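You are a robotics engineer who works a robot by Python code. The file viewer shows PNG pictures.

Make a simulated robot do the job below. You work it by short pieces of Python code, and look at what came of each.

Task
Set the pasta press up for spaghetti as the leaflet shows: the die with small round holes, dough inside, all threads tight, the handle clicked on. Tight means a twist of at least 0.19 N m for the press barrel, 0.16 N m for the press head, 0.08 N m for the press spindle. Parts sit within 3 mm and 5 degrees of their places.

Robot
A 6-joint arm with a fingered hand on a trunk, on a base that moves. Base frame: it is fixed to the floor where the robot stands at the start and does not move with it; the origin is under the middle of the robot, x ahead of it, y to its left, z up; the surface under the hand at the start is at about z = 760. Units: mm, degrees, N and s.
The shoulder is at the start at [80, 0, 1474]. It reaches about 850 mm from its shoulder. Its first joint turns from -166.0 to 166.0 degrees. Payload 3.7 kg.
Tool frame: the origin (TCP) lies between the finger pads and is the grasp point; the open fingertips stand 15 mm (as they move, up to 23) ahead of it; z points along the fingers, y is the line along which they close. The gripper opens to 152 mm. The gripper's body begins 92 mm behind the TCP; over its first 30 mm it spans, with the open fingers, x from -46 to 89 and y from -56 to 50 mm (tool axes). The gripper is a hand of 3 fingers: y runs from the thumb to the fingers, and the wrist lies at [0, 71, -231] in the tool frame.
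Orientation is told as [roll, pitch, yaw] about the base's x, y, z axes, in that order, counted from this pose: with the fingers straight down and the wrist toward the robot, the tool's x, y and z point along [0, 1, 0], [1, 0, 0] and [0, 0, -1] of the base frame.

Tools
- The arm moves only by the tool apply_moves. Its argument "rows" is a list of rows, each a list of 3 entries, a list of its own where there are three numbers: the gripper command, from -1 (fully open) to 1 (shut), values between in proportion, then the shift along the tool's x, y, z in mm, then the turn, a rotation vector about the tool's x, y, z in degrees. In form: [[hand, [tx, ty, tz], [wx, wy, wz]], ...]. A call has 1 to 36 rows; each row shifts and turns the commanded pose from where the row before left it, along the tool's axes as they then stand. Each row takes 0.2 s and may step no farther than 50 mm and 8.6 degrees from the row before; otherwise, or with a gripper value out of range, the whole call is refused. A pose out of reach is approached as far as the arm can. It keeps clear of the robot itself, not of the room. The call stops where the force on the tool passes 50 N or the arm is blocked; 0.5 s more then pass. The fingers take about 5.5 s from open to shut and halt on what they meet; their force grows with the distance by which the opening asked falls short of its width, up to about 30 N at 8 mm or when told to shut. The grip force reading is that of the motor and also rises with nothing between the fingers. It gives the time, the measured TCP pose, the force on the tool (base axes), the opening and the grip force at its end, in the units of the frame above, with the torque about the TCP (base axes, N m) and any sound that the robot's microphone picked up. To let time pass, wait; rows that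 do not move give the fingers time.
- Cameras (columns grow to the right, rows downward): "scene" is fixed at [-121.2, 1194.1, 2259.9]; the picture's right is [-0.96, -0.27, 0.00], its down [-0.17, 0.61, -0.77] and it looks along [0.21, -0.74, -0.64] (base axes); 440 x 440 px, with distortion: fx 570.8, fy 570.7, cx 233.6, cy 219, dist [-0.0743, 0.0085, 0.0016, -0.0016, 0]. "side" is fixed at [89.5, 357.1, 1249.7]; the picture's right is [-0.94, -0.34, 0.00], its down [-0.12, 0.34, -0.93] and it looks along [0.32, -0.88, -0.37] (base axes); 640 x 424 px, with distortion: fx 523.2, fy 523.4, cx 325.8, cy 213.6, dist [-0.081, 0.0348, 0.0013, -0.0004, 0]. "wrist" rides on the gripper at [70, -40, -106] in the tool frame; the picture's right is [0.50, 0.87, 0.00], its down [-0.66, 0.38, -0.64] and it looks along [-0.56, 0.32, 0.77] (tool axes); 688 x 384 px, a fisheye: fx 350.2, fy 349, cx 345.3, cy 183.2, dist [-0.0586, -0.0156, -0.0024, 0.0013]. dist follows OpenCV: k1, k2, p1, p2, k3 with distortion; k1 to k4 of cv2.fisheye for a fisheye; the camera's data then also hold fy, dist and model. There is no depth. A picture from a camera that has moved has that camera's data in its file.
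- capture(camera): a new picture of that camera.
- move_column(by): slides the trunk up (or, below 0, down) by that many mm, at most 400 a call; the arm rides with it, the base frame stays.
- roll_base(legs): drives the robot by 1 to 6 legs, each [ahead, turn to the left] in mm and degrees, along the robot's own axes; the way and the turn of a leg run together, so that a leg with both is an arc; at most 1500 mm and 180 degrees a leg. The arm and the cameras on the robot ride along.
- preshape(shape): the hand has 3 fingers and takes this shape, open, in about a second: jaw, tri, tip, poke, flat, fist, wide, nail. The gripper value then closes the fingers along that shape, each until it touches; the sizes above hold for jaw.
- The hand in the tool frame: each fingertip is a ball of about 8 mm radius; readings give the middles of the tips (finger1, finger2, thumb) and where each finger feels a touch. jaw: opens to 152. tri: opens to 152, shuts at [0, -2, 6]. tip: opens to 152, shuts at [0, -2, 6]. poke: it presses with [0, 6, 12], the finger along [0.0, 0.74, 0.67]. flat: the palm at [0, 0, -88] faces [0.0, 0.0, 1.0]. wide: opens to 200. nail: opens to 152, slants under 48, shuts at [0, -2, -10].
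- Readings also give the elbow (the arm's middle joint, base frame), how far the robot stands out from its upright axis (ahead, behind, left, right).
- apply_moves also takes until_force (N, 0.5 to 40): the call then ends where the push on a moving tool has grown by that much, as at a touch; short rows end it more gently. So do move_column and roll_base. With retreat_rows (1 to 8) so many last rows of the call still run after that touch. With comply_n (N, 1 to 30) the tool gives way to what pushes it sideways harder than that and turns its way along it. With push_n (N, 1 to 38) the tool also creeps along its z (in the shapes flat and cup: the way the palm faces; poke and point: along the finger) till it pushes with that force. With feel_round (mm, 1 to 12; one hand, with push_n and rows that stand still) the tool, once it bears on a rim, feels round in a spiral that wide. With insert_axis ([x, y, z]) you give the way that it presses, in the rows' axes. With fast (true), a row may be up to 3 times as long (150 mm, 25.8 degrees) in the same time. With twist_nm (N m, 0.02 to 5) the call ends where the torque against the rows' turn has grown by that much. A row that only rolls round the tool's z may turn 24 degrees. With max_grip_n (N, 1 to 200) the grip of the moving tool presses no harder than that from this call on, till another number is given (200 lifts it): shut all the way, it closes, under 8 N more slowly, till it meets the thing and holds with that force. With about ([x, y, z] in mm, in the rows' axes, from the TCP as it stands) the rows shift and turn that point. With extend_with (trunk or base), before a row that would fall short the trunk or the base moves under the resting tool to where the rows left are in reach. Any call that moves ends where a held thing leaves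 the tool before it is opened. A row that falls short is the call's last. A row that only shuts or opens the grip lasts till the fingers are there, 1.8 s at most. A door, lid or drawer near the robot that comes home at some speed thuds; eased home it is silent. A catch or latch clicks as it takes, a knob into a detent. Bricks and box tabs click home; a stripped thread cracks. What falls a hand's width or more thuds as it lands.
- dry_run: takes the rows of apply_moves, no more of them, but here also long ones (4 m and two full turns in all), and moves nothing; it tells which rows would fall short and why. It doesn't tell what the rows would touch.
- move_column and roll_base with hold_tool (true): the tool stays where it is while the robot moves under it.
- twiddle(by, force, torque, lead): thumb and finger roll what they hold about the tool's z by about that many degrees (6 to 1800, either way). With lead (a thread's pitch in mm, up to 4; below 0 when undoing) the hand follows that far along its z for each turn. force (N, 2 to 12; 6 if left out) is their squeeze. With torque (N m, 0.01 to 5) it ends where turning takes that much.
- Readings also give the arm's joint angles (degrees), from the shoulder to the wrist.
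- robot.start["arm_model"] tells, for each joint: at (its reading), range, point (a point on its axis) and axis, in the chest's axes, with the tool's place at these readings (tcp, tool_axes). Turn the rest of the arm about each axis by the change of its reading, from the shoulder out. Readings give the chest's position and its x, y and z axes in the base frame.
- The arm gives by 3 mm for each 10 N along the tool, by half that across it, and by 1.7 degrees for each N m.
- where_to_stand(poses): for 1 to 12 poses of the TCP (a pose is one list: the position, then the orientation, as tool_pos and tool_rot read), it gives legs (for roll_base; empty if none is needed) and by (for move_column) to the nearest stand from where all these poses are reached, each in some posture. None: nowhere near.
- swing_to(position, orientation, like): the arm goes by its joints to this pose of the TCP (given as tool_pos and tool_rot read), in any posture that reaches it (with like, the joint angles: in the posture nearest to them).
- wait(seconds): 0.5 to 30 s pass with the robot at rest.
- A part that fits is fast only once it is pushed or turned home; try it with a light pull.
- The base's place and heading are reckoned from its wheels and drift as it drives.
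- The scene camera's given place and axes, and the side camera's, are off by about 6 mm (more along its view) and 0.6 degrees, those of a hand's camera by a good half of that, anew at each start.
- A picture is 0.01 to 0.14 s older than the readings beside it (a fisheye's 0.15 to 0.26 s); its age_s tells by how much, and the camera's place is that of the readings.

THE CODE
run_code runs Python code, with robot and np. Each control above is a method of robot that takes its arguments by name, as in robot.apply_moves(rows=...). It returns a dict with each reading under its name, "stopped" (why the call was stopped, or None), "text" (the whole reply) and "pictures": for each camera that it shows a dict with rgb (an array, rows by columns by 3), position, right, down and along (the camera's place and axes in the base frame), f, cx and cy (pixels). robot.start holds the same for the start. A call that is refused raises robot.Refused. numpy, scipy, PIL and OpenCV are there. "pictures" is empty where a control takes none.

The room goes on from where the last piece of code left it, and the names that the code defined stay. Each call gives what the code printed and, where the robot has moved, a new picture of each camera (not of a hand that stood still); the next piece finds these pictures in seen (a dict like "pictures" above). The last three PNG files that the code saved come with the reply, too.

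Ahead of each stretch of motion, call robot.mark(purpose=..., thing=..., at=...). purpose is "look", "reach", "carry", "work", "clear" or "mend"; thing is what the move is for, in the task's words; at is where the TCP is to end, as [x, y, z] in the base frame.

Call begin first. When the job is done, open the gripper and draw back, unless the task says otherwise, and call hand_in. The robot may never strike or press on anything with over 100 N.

Request:
begin()

```text
The code runs in /workdir/runs/start0.
clock: 0.0
tool_pos: [205.9, -454.6, 1014.3]
tool_rot: [-0.1, 0.1, 0.0]
ft_force: [0.1, 0.1, 0.4]
ft_torque: [0.02, -0.03, 0.0]
finger_gap: 151.9
finger_force: 0.1
shape: jaw
fingertips: [[72.9, 42.0, 5.8], [-73.4, 42.5, 6.1], [0.1, -83.4, 6.0]]
joint angles: [66.6, 36.9, 0.0, 65.7, -40.4, -114.5, -80.0]
elbow: [170.7, -214.7, 1222.8]
trunk travel left (down, up): [-834.0, 6.0]
robot x, y, heading: [-1.6, -1.9, 0.0]
stands out: [332.0, 268.0, 304.0, 541.0]
chest position: [-0.2, 0.4, 1473.0]
chest axes: [[1.0, 0.0, 0.0], [0.0, 1.0, 0.0002], [0.0, -0.0002, 1.0]]
at 0 s; pictures: scene, wrist, side
```

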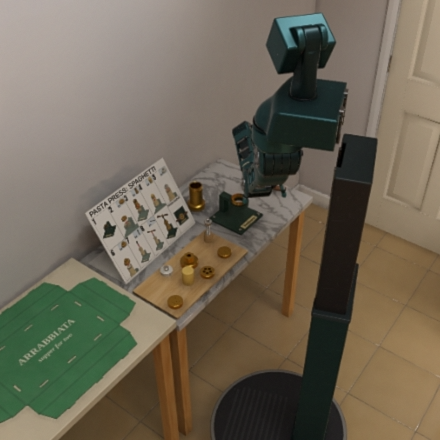

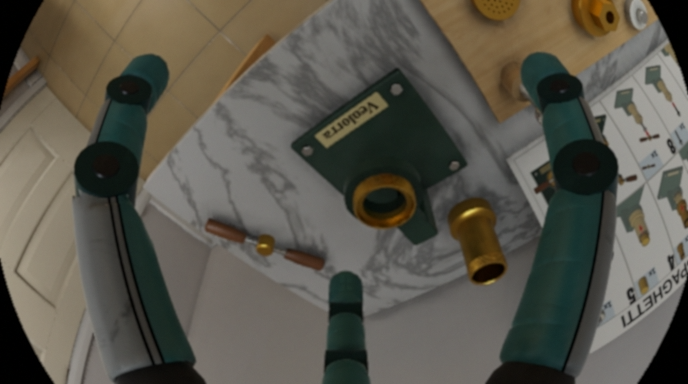

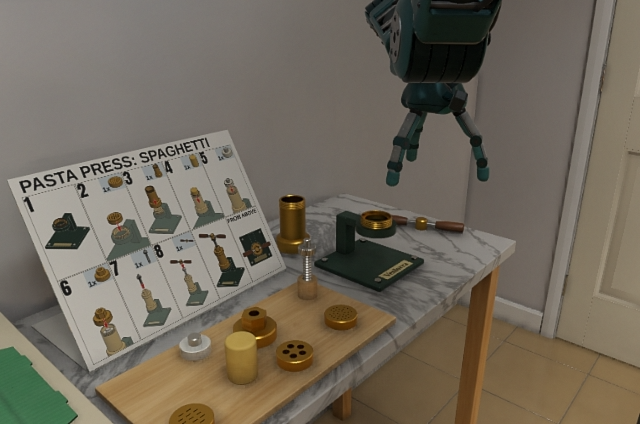

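```python
from PIL import Image
import cv2, json
S=robot.start
print({k:v for k,v in S.items() if k not in('pictures',)})
P=S['pictures']
for k,p in P.items():
    print(k,{a:b for a,b in p.items() if a!='rgb'})
def up(rgb,box,s,name):
    x0,y0,x1,y1=box
    im=cv2.resize(np.ascontiguousarray(rgb[y0:y1,x0:x1]),None,fx=s,fy=s,interpolation=cv2.INTER_CUBIC)
    Image.fromarray(im).save(name)
up(P['side']['rgb'],(0,120,300,380),4,'a.png')
up(P['side']['rgb'],(150,180,480,424),4,'b.png')
up(P['wrist']['rgb'],(170,0,688,330),3,'c.png')
```

```text
{'stopped': None, 'text': 'clock: 0.0\ntool_pos: [205.9, -454.6, 1014.3]\ntool_rot: [-0.1, 0.1, 0.0]\nft_force: [0.1, 0.1, 0.4]\nft_torque: [0.02, -0.03, 0.0]\nfinger_gap: 151.9\nfinger_force: 0.1\nshape: jaw\nfingertips: [[72.9, 42.0, 5.8], [-73.4, 42.5, 6.1], [0.1, -83.4, 6.0]]\njoint angles: [66.6, 36.9, 0.0, 65.7, -40.4, -114.5, -80.0]\nelbow: [170.7, -214.7, 1222.8]\ntrunk travel left (down, up): [-834.0, 6.0]\nrobot x, y, heading: [-1.6, -1.9, 0.0]\nstands out: [332.0, 268.0, 304.0, 541.0]\nchest position: [-0.2, 0.4, 1473.0]\nchest axes: [[1.0, 0.0, 0.0], [0.0, 1.0, 0.0002], [0.0, -0.0002, 1.0]]', 'clock': 0.0, 'tool_pos': [205.9, -454.6, 1014.3], 'tool_rot': [-0.1, 0.1, 0.0], 'ft_force': [0.1, 0.1, 0.4], 'ft_torque': [0.02, -0.03, 0.0], 'finger_gap': 151.9, 'finger_force': 0.1, 'shape': 'jaw', 'fingertips': [[72.9, 42.0, 5.8], [-73.4, 42.5, 6.1], [0.1, -83.4, 6.0]], 'joint angles': [66.6, 36.9, 0.0, 65.7, -40.4, -114.5, -80.0], 'elbow': [170.7, -214.7, 1222.8], 'trunk travel left (down, up)': [-834.0, 6.0], 'robot x, y, heading': [-1.6, -1.9, 0.0], 'stands out': [332.0, 268.0, 304.0, 541.0], 'chest position': [-0.2, 0.4, 1473.0], 'chest axes': [[1.0, 0.0, 0.0], [0.0, 1.0, 0.0002], [0.0, -0.0002, 1.0]], 'arm_model': {'at':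 [66.63, 36.86, 0.0, 65.66, -40.42, -114.51, -80.04], 'range': [[-164.0, 164.0], [-66.0, 124.0], [0.0, 0.0], [2.0, 147.0], [-164.0, 164.0], [-115.0, 55.0], [-172.0, 172.0]], 'point': [[80.0, 0.2, 98.3], [80.0, 0.2, 0.1], [104.4, -56.2, -81.9], [172.3, -213.5, -252.0], [207.8, -295.5, -268.0], [276.7, -455.0, -229.4], [231.7, -455.0, -283.1]], 'axis': [[0.0, -0.0002, -1.0], [-0.918, -0.3967, 0.0001], [0.0, 0.0, 0.0], [-0.918, -0.3967, 0.0001], [0.3872, -0.8961, 0.2169], [-0.7546, -0.1728, 0.6331], [-0.6427, -0.0002, -0.7661]], 'slides': [False, False, False, False, False, False, False], 'tcp': [206.0, -455.0, -460.0], 'tool_axes': [[-0.0001, 1.0, -0.0002], [1.0, 0.0001, 0.0001], [0.0001, -0.0002, -1.0]]}}
scene {'position': array([-121.2, 1194.1, 2259.9]), 'right': array([-0.9635, -0.2678,  0.    ]), 'down': array([-0.1704,  0.6131, -0.7714]), 'along': array([ 0.2065, -0.7432, -0.6363]), 'f': 570.8, 'cx': 233.6, 'cy': 219.0, 'fy': 570.7, 'dist': array([-0.0743,  0.0085,  0.0016, -0.0016,  0.    ]), 'model': 'radial', 'age_s': 0.103}
wrist {'position': array([ 165.6, -383.6, 1118.8]), 'right': array([ 8.653e-01,  5.013e-01, -2.000e-04]), 'down': array([ 0.3836, -0.662 ,  0.6439]), 'along': array([ 0.3226, -0.5572, -0.7651]), 'f': 350.2, 'cx': 345.3, 'cy': 183.2, 'fy': 349.0, 'dist': array([-0.0586, -0.0156, -0.0024,  0.0013]), 'model': 'fisheye', 'age_s': 0.199}
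side {'position': array([  89.5,  357.1, 1249.7]), 'right': array([-0.9404, -0.3402,  0.    ]), 'down': array([-0.1244,  0.3438, -0.9308]), 'along': array([ 0.3166, -0.8752, -0.3656]), 'f': 523.2, 'cx': 325.8, 'cy': 213.6, 'fy': 523.4, 'dist': array([-0.081 ,  0.0348,  0.0013, -0.0004,  0.    ]), 'model': 'radial', 'age_s': 0.093}
at 0 s; pictures: a.png, b.png, c.png
```

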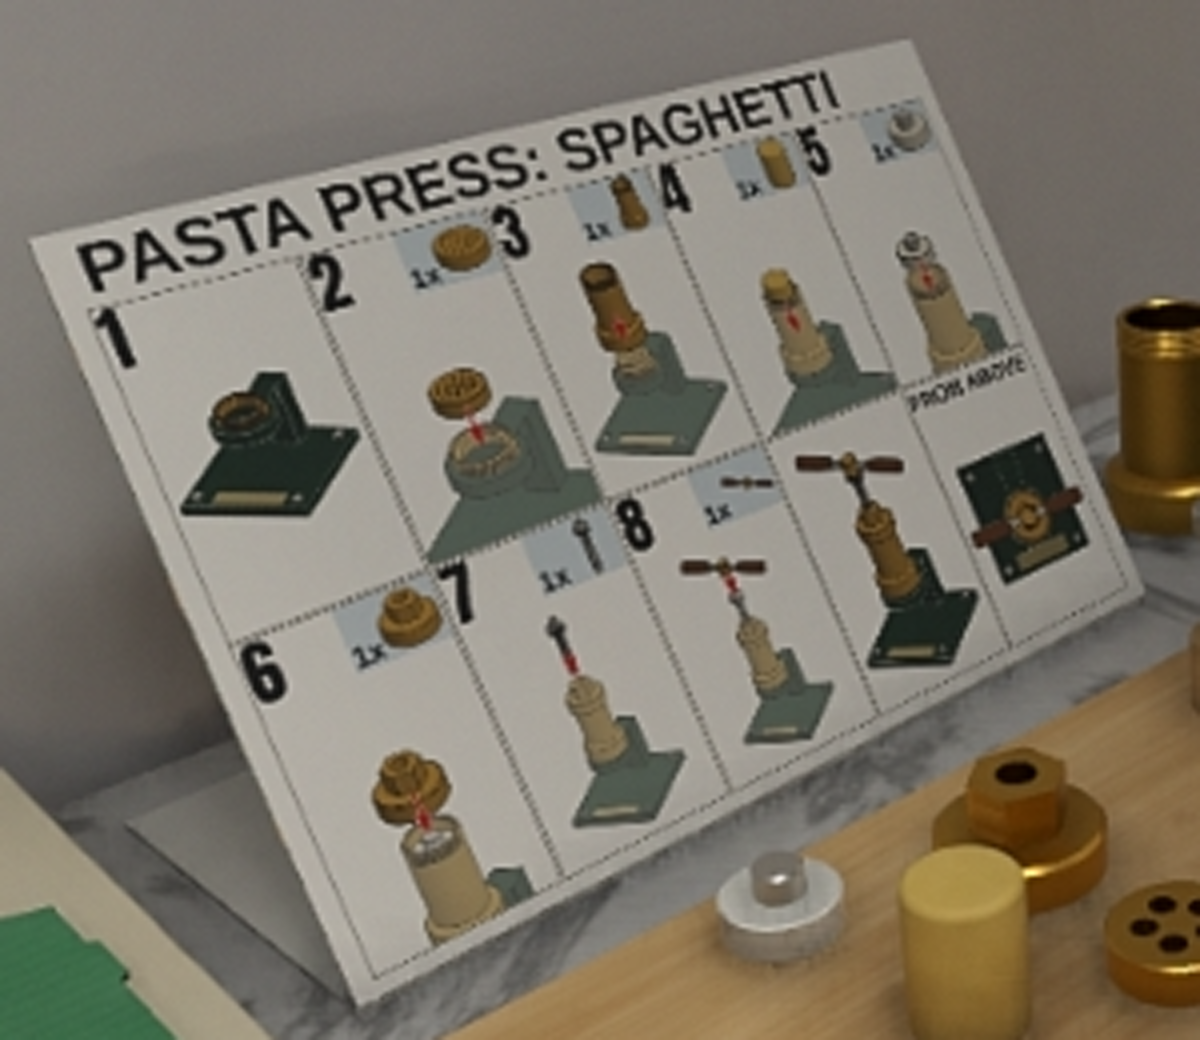

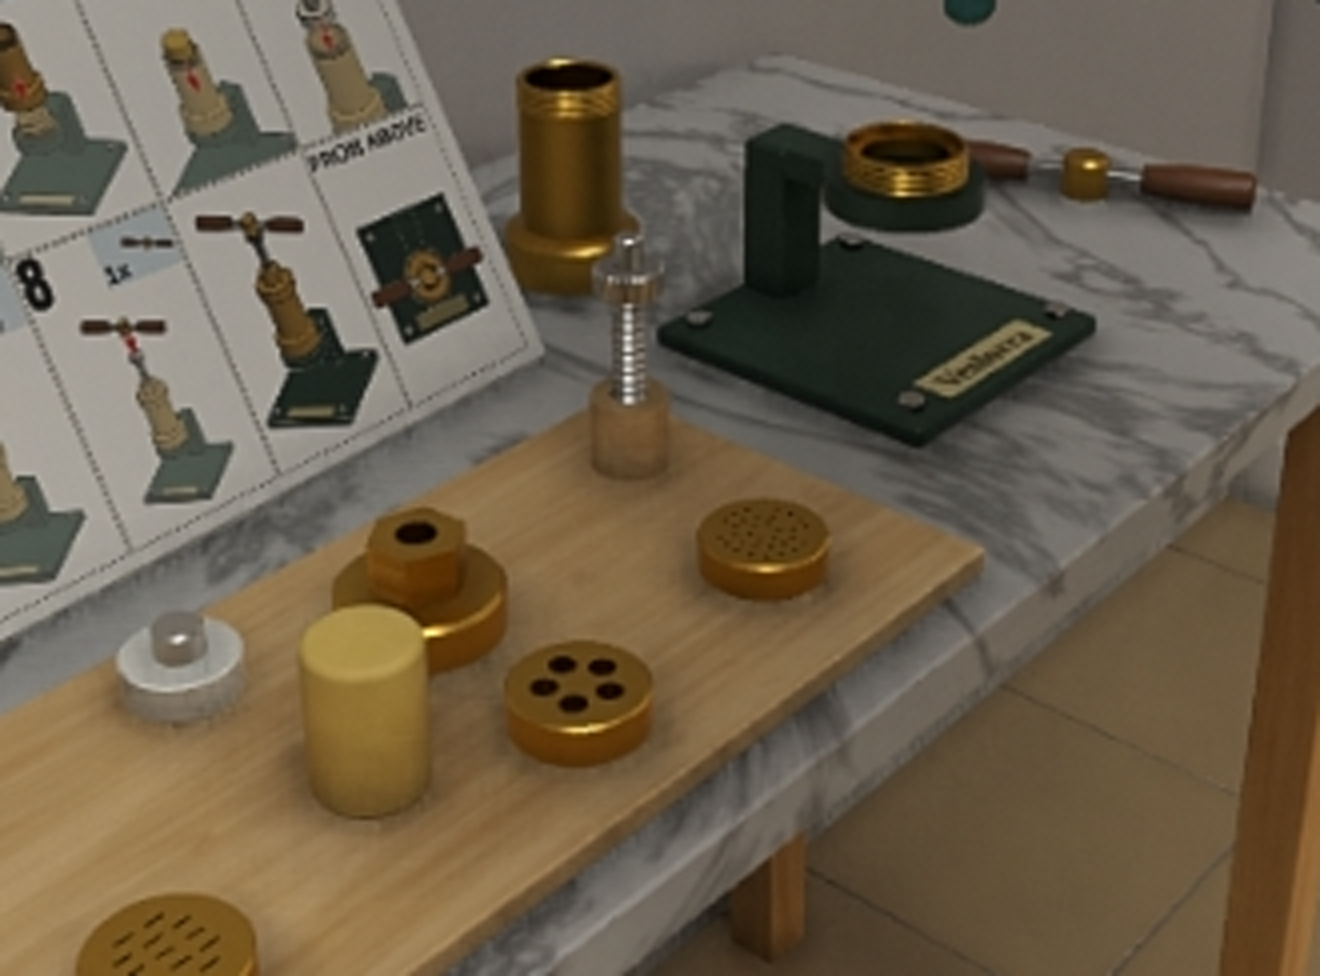

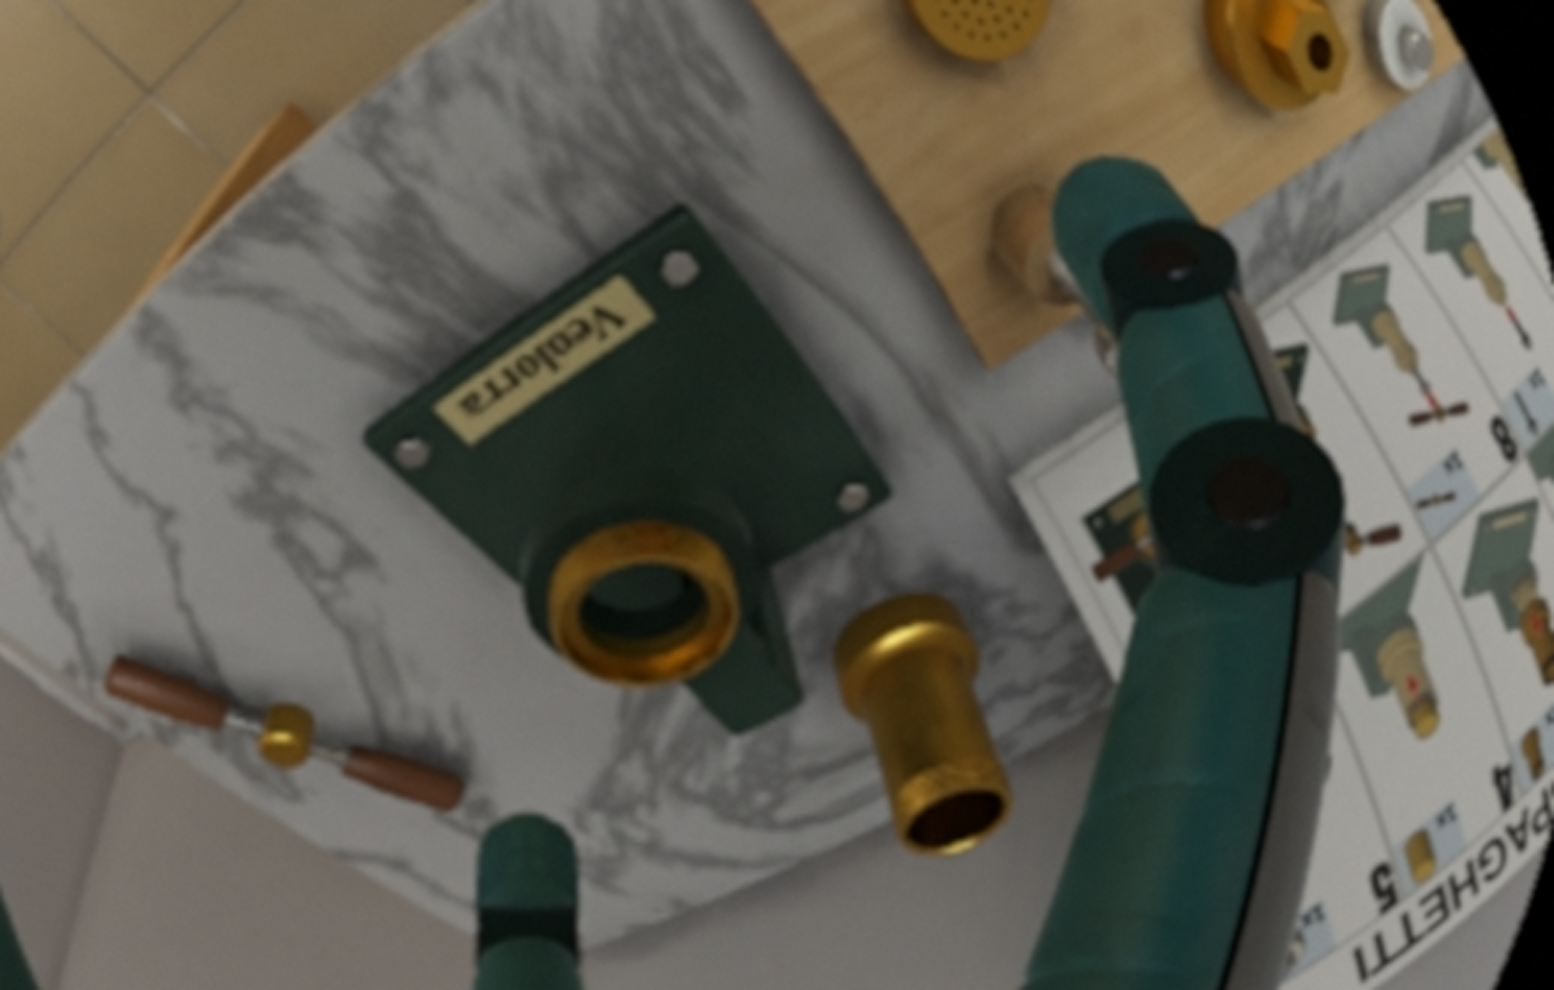

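```python
from scipy.spatial.transform import Rotation as Rot
from scipy.optimize import least_squares
def avg(cam,n=8):
    ps=[robot.capture(camera=cam)['pictures'][cam] for i in range(n)]
    p=dict(ps[-1]); p['rgb']=np.mean([q['rgb'].astype(float) for q in ps],0).round().astype(np.uint8); return p
def KD(p): return np.array([[p['f'],0,p['cx']],[0,p['fy'],p['cy']],[0,0,1.]]),np.array(p['dist'],float)
def CR(p):
    R=np.array([p['right'],p['down'],p['along']],float)
    u,s,vt=np.linalg.svd(R); return u@vt
def proj(p,X):
    X=np.atleast_2d(np.array(X,float)); c=(X-p['position'])@CR(p).T
    K,D=KD(p)
    if p['model']=='fisheye':
        r=np.hypot(c[:,0],c[:,1]); th=np.arctan2(r,c[:,2]); td=th*(1+D[0]*th**2+D[1]*th**4+D[2]*th**6+D[3]*th**8)
        s=td/np.maximum(r,1e-9); return np.stack([K[0,0]*c[:,0]*s+K[0,2],K[1,1]*c[:,1]*s+K[1,2]],1)
    return cv2.projectPoints(c.reshape(-1,1,3),np.zeros(3),np.zeros(3),K,D)[0].reshape(-1,2)
def ray(p,uv):
    K,D=KD(p); uv=np.array(uv,float).reshape(-1,1,2)
    n=(cv2.fisheye.undistortPoints(uv,K,D) if p['model']=='fisheye' else cv2.undistortPoints(uv,K,D)).reshape(-1,2)
    d=np.c_[n,np.ones(len(n))]@CR(p); return d/np.linalg.norm(d,axis=1)[:,None]
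def onz(p,uv,z):
    d=ray(p,uv); t=(z-p['position'][2])/d[:,2]; return p['position']+d*t[:,None]
def tri(obs):
    A=np.zeros((3,3));b=np.zeros(3)
    for p,uv in obs:
        d=ray(p,uv)[0]; M=np.eye(3)-np.outer(d,d); A+=M; b+=M@p['position']
    X=np.linalg.solve(A,b)
    return X,[np.round(proj(p,X)[0]-uv,2) for p,uv in obs]
def zoom(p,box,s,name,pts=None,grid=10,gain=1.0,curves=None):
    x0,y0,x1,y1=box
    rgb=p['rgb'] if isinstance(p,dict) else p
    im=cv2.resize(np.ascontiguousarray(rgb[y0:y1,x0:x1]),None,fx=s,fy=s,interpolation=cv2.INTER_CUBIC)
    if gain!=1: im=(255*(im/255.)**(1/gain)).clip(0,255).astype(np.uint8)
    f=lambda u,v:(int(round((u-x0+.5)*s-.5)),int(round((v-y0+.5)*s-.5)))
    if grid:
        for u in range((x0//grid+1)*grid,x1,grid):
            a=f(u,y0)[0]; cv2.line(im,(a,0),(a,8),(255,255,0),1); cv2.putText(im,str(u),(a-12,20),0,0.4,(255,255,0),1)
        for v in range((y0//grid+1)*grid,y1,grid):
            a=f(x0,v)[1]; cv2.line(im,(0,a),(8,a),(255,255,0),1); cv2.putText(im,str(v),(10,a+4),0,0.4,(255,255,0),1)
        for u in range((x0//grid+1)*grid,x1,grid):
            for v in range((y0//grid+1)*grid,y1,grid): cv2.circle(im,f(u,v),1,(0,255,255),-1)
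    if pts is not None:
        for u,v in pts: cv2.circle(im,f(u,v),1,(255,0,255),-1)
    if curves is not None:
        for c in curves:
            cv2.polylines(im,[np.array([f(u,v) for u,v in c],np.int32)],False,(255,0,255),1)
    Image.fromarray(im).save(name)
r=robot.capture(camera='side'); print(r['text'])
side0=avg('side',12); wr0=avg('wrist',12); sc0=avg('scene',12)
print(robot.capture(camera='side')['text'])
src=np.float32([[7.5,179],[227.5,129.5],[286,268],[89.5,371]])
H=cv2.getPerspectiveTransform(src,np.float32([[0,0],[1600,0],[1600,1100],[0,1100]]))
Image.fromarray(cv2.warpPerspective(side0['rgb'],H,(1600,1100),flags=cv2.INTER_LANCZOS4)).save('a.png')
zoom(side0,(265,185,475,305),7,'b.png',gain=1.3)
zoom(sc0,(120,150,320,330),7,'c.png',gain=1.3)
```

```text
taken
taken
at 0 s; pictures: a.png, b.png, c.png
```

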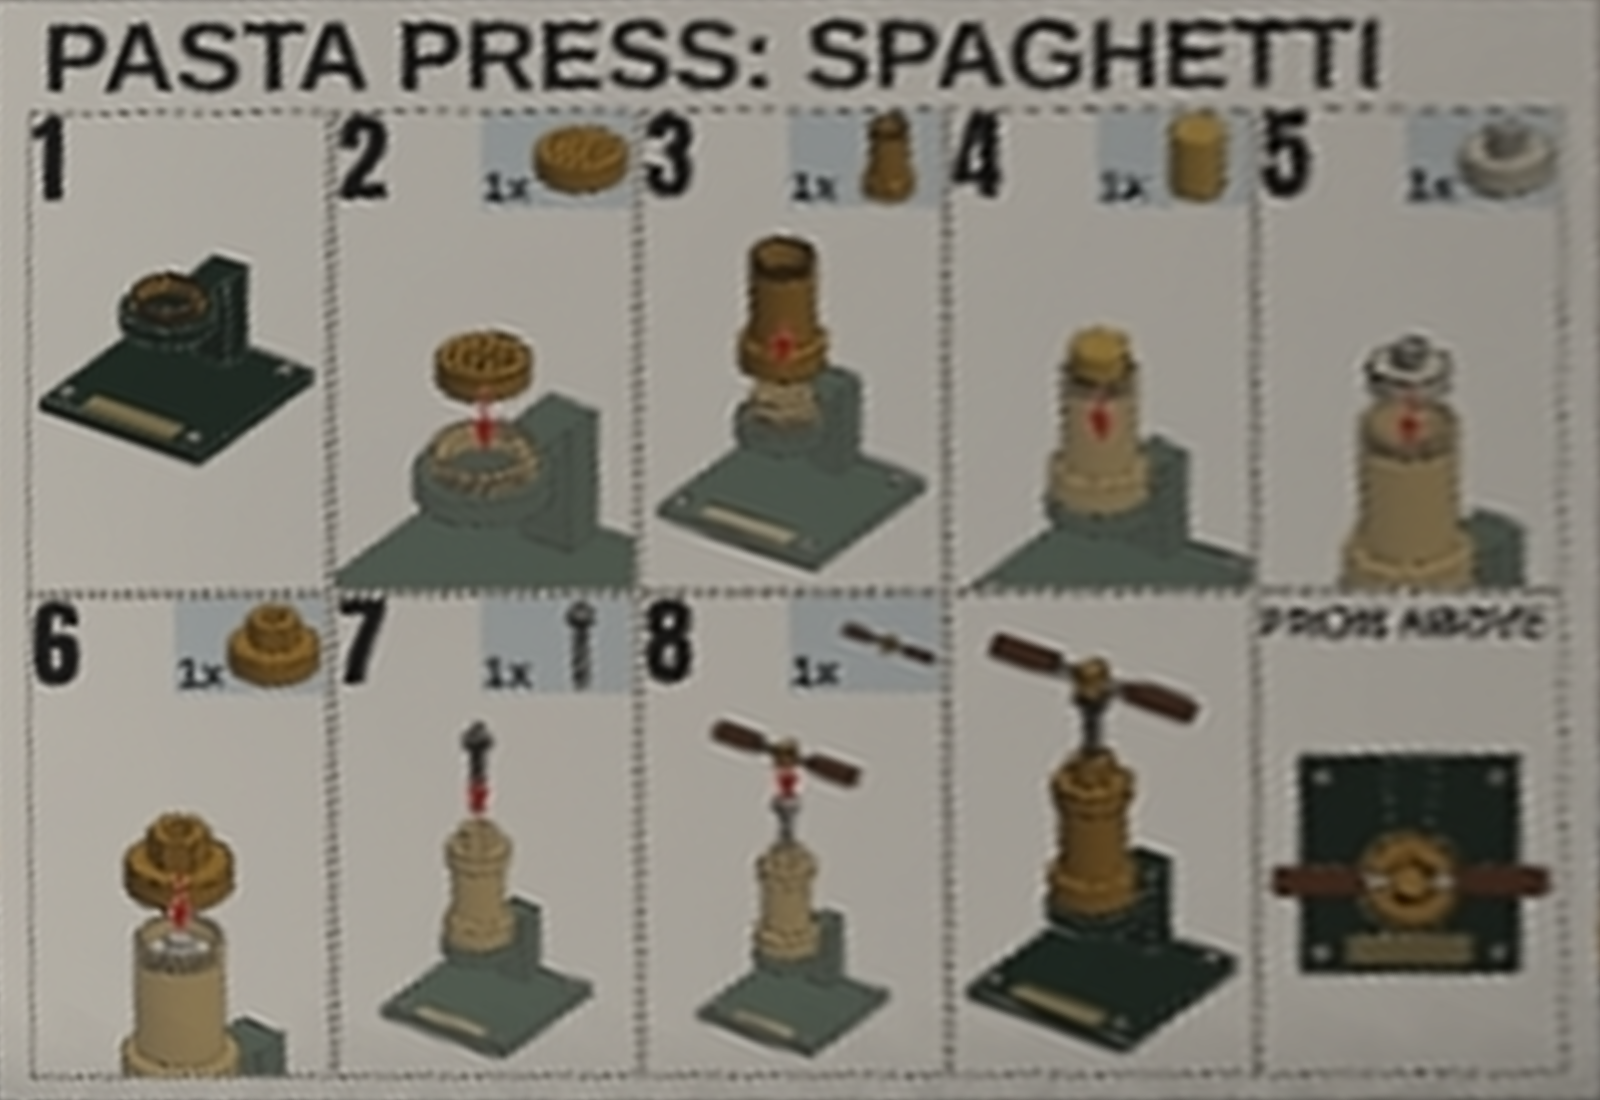

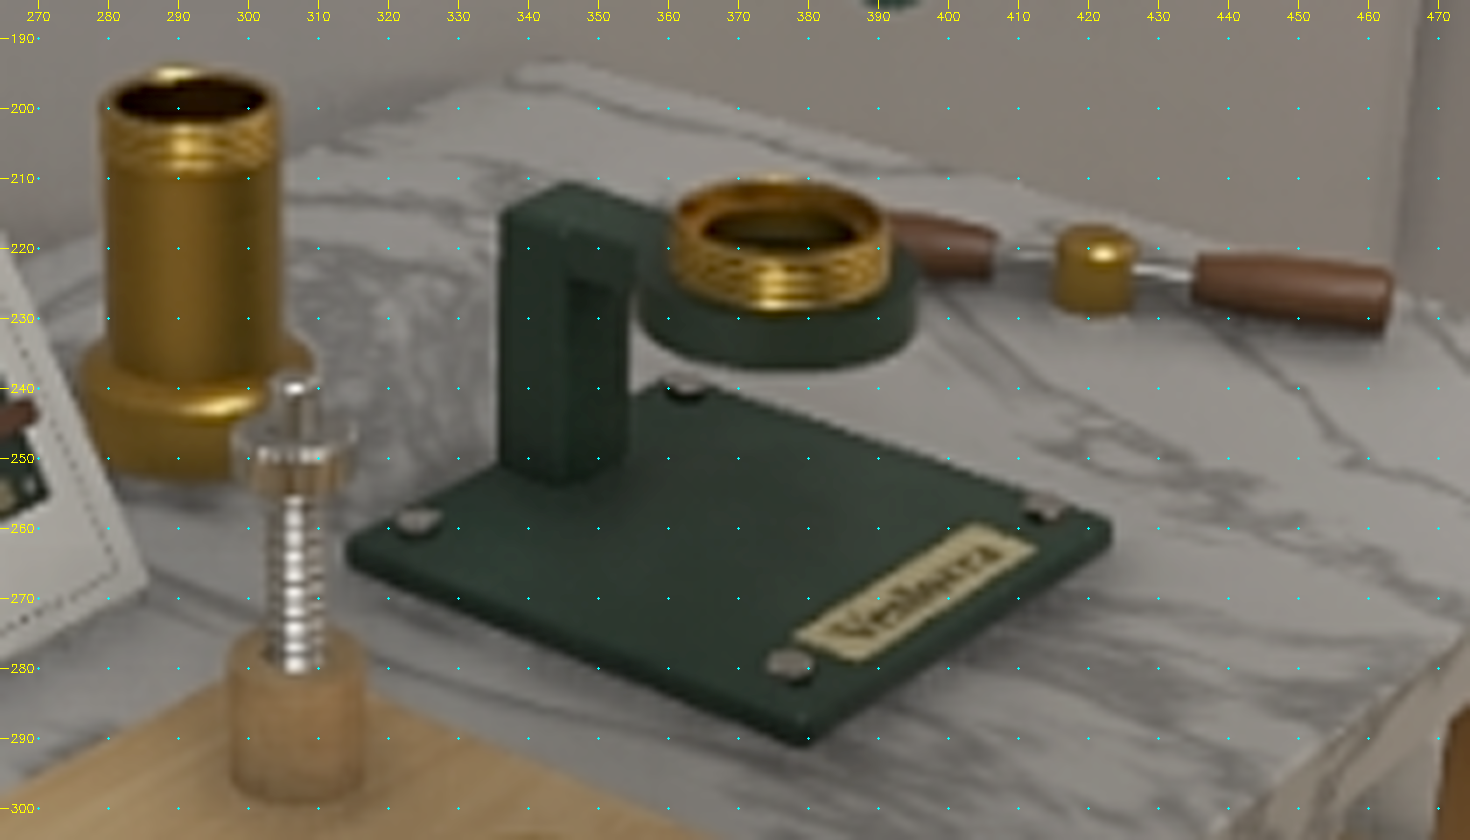

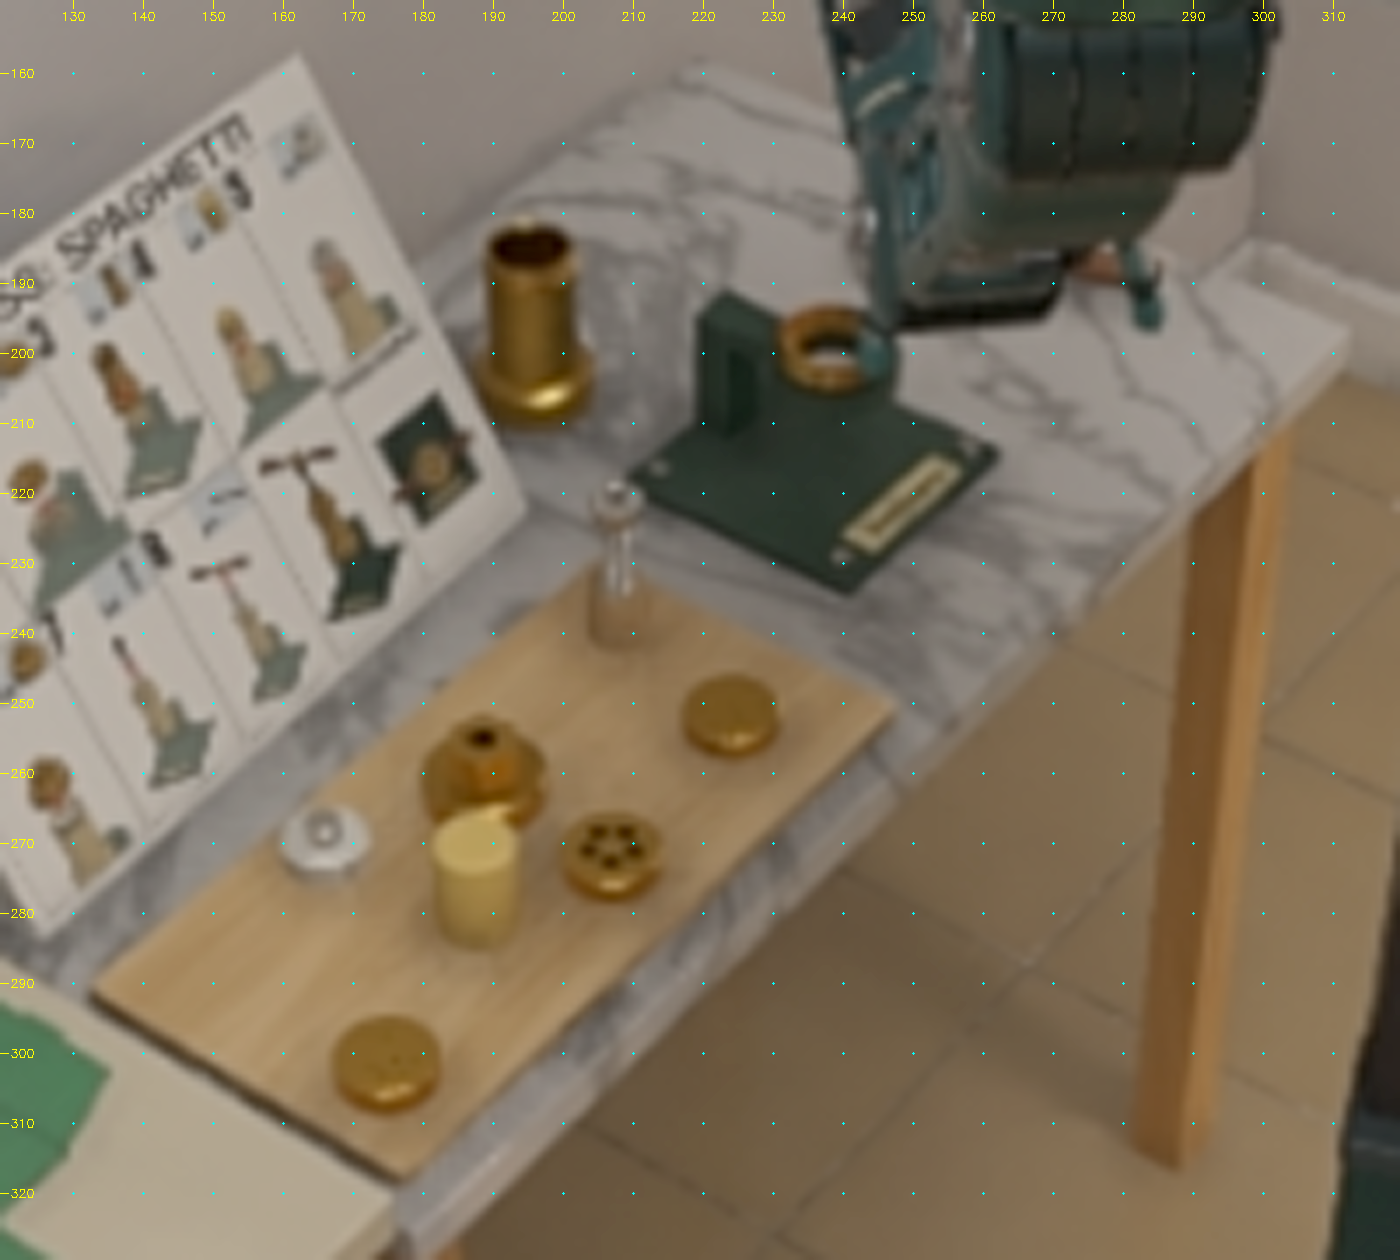

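```python
zoom(wr0,(280,55,520,295),6,'a.png',gain=1.5)
zoom(side0,(160,270,400,424),6,'b.png',gain=1.3)
zoom(side0,(370,80,510,200),9,'c.png',gain=1.6)
```

```text
at 0 s; pictures: a.png, b.png, c.png
```

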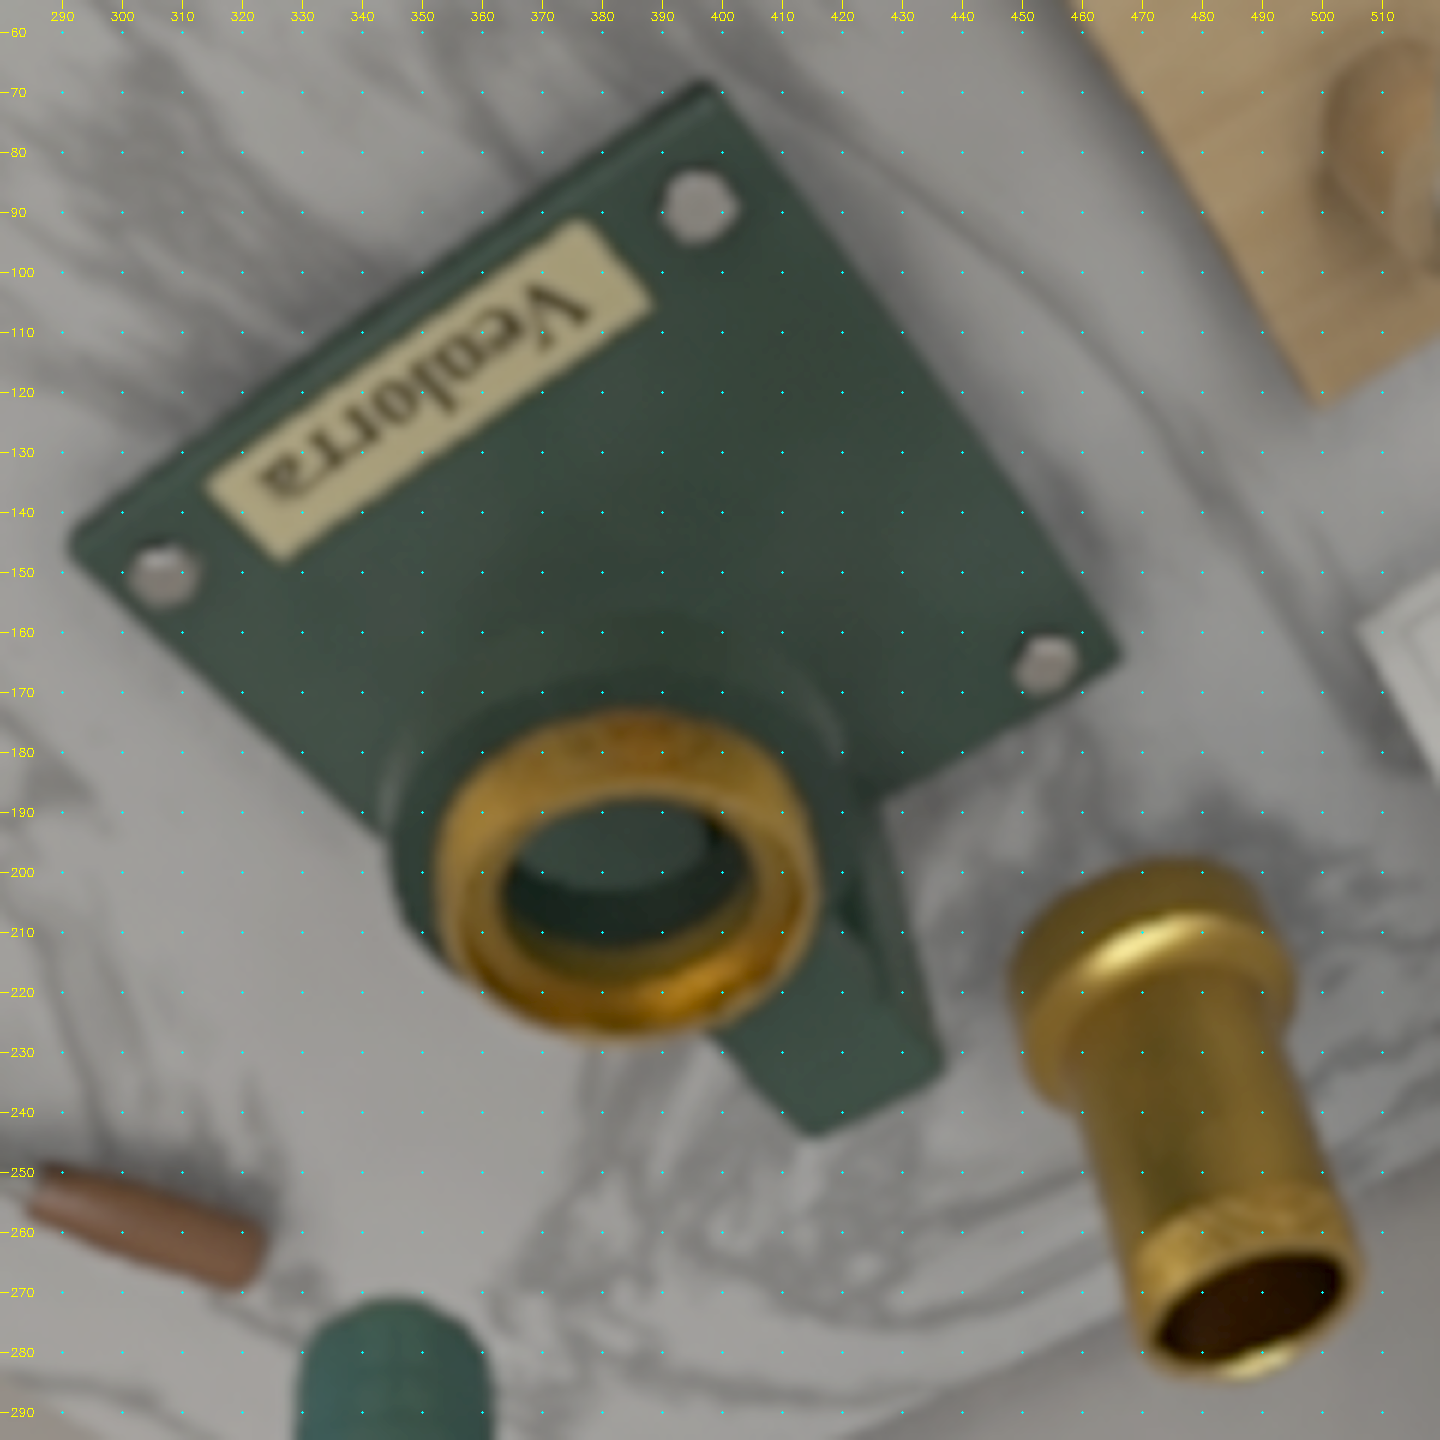

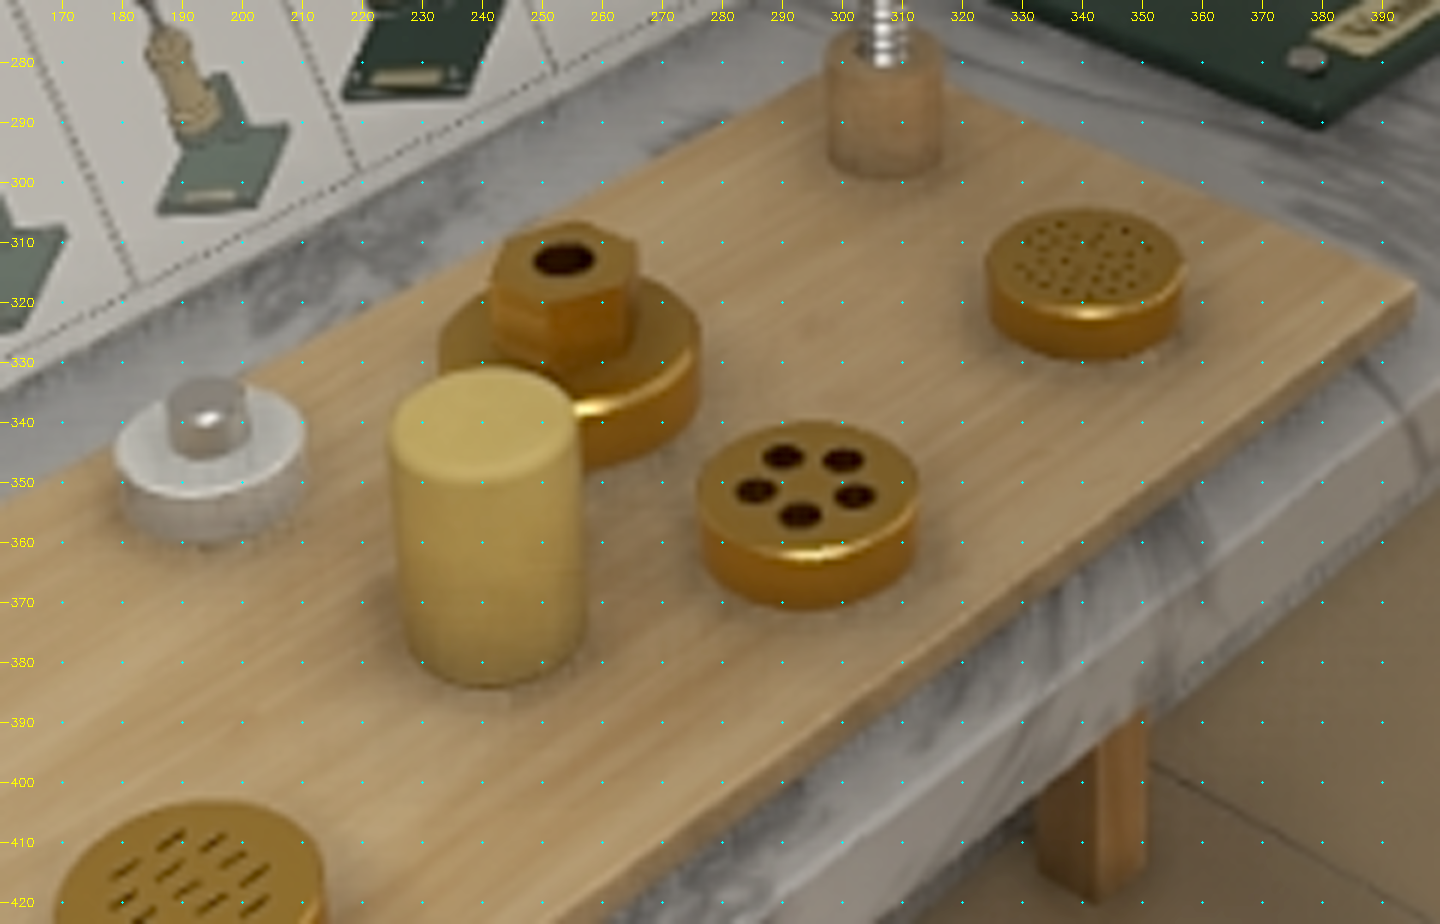

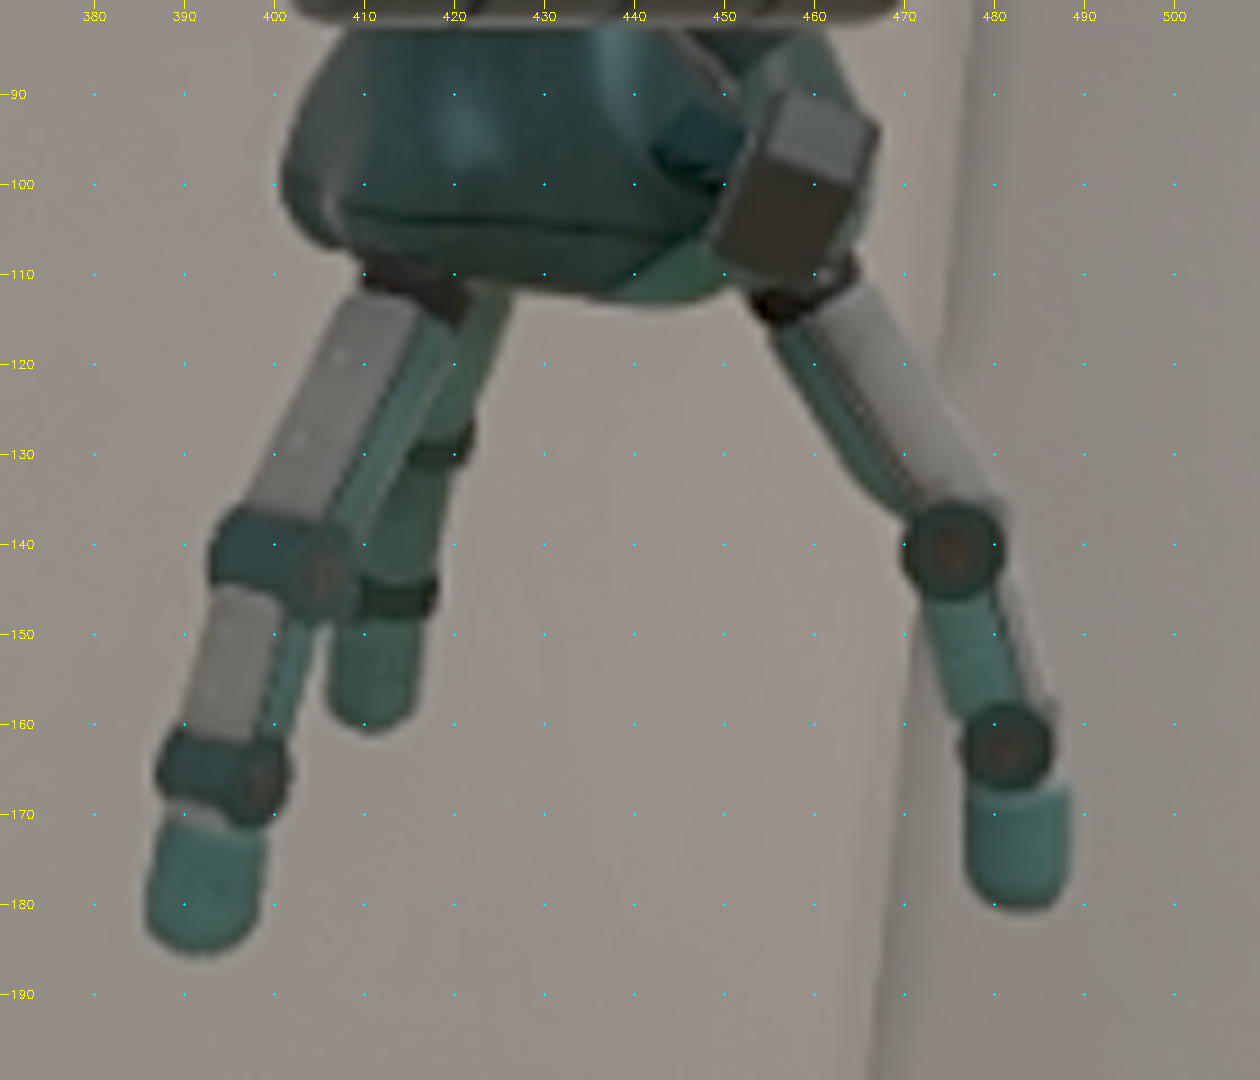

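```python
zoom(wr0,(460,0,688,180),6,'a.png',gain=1.5)
zoom(wr0,(190,200,380,330),8,'b.png',gain=1.5)
zoom(wr0,(70,30,200,210),6,'c.png',gain=1.5)
```

```text
at 0 s; pictures: a.png, b.png, c.png
```

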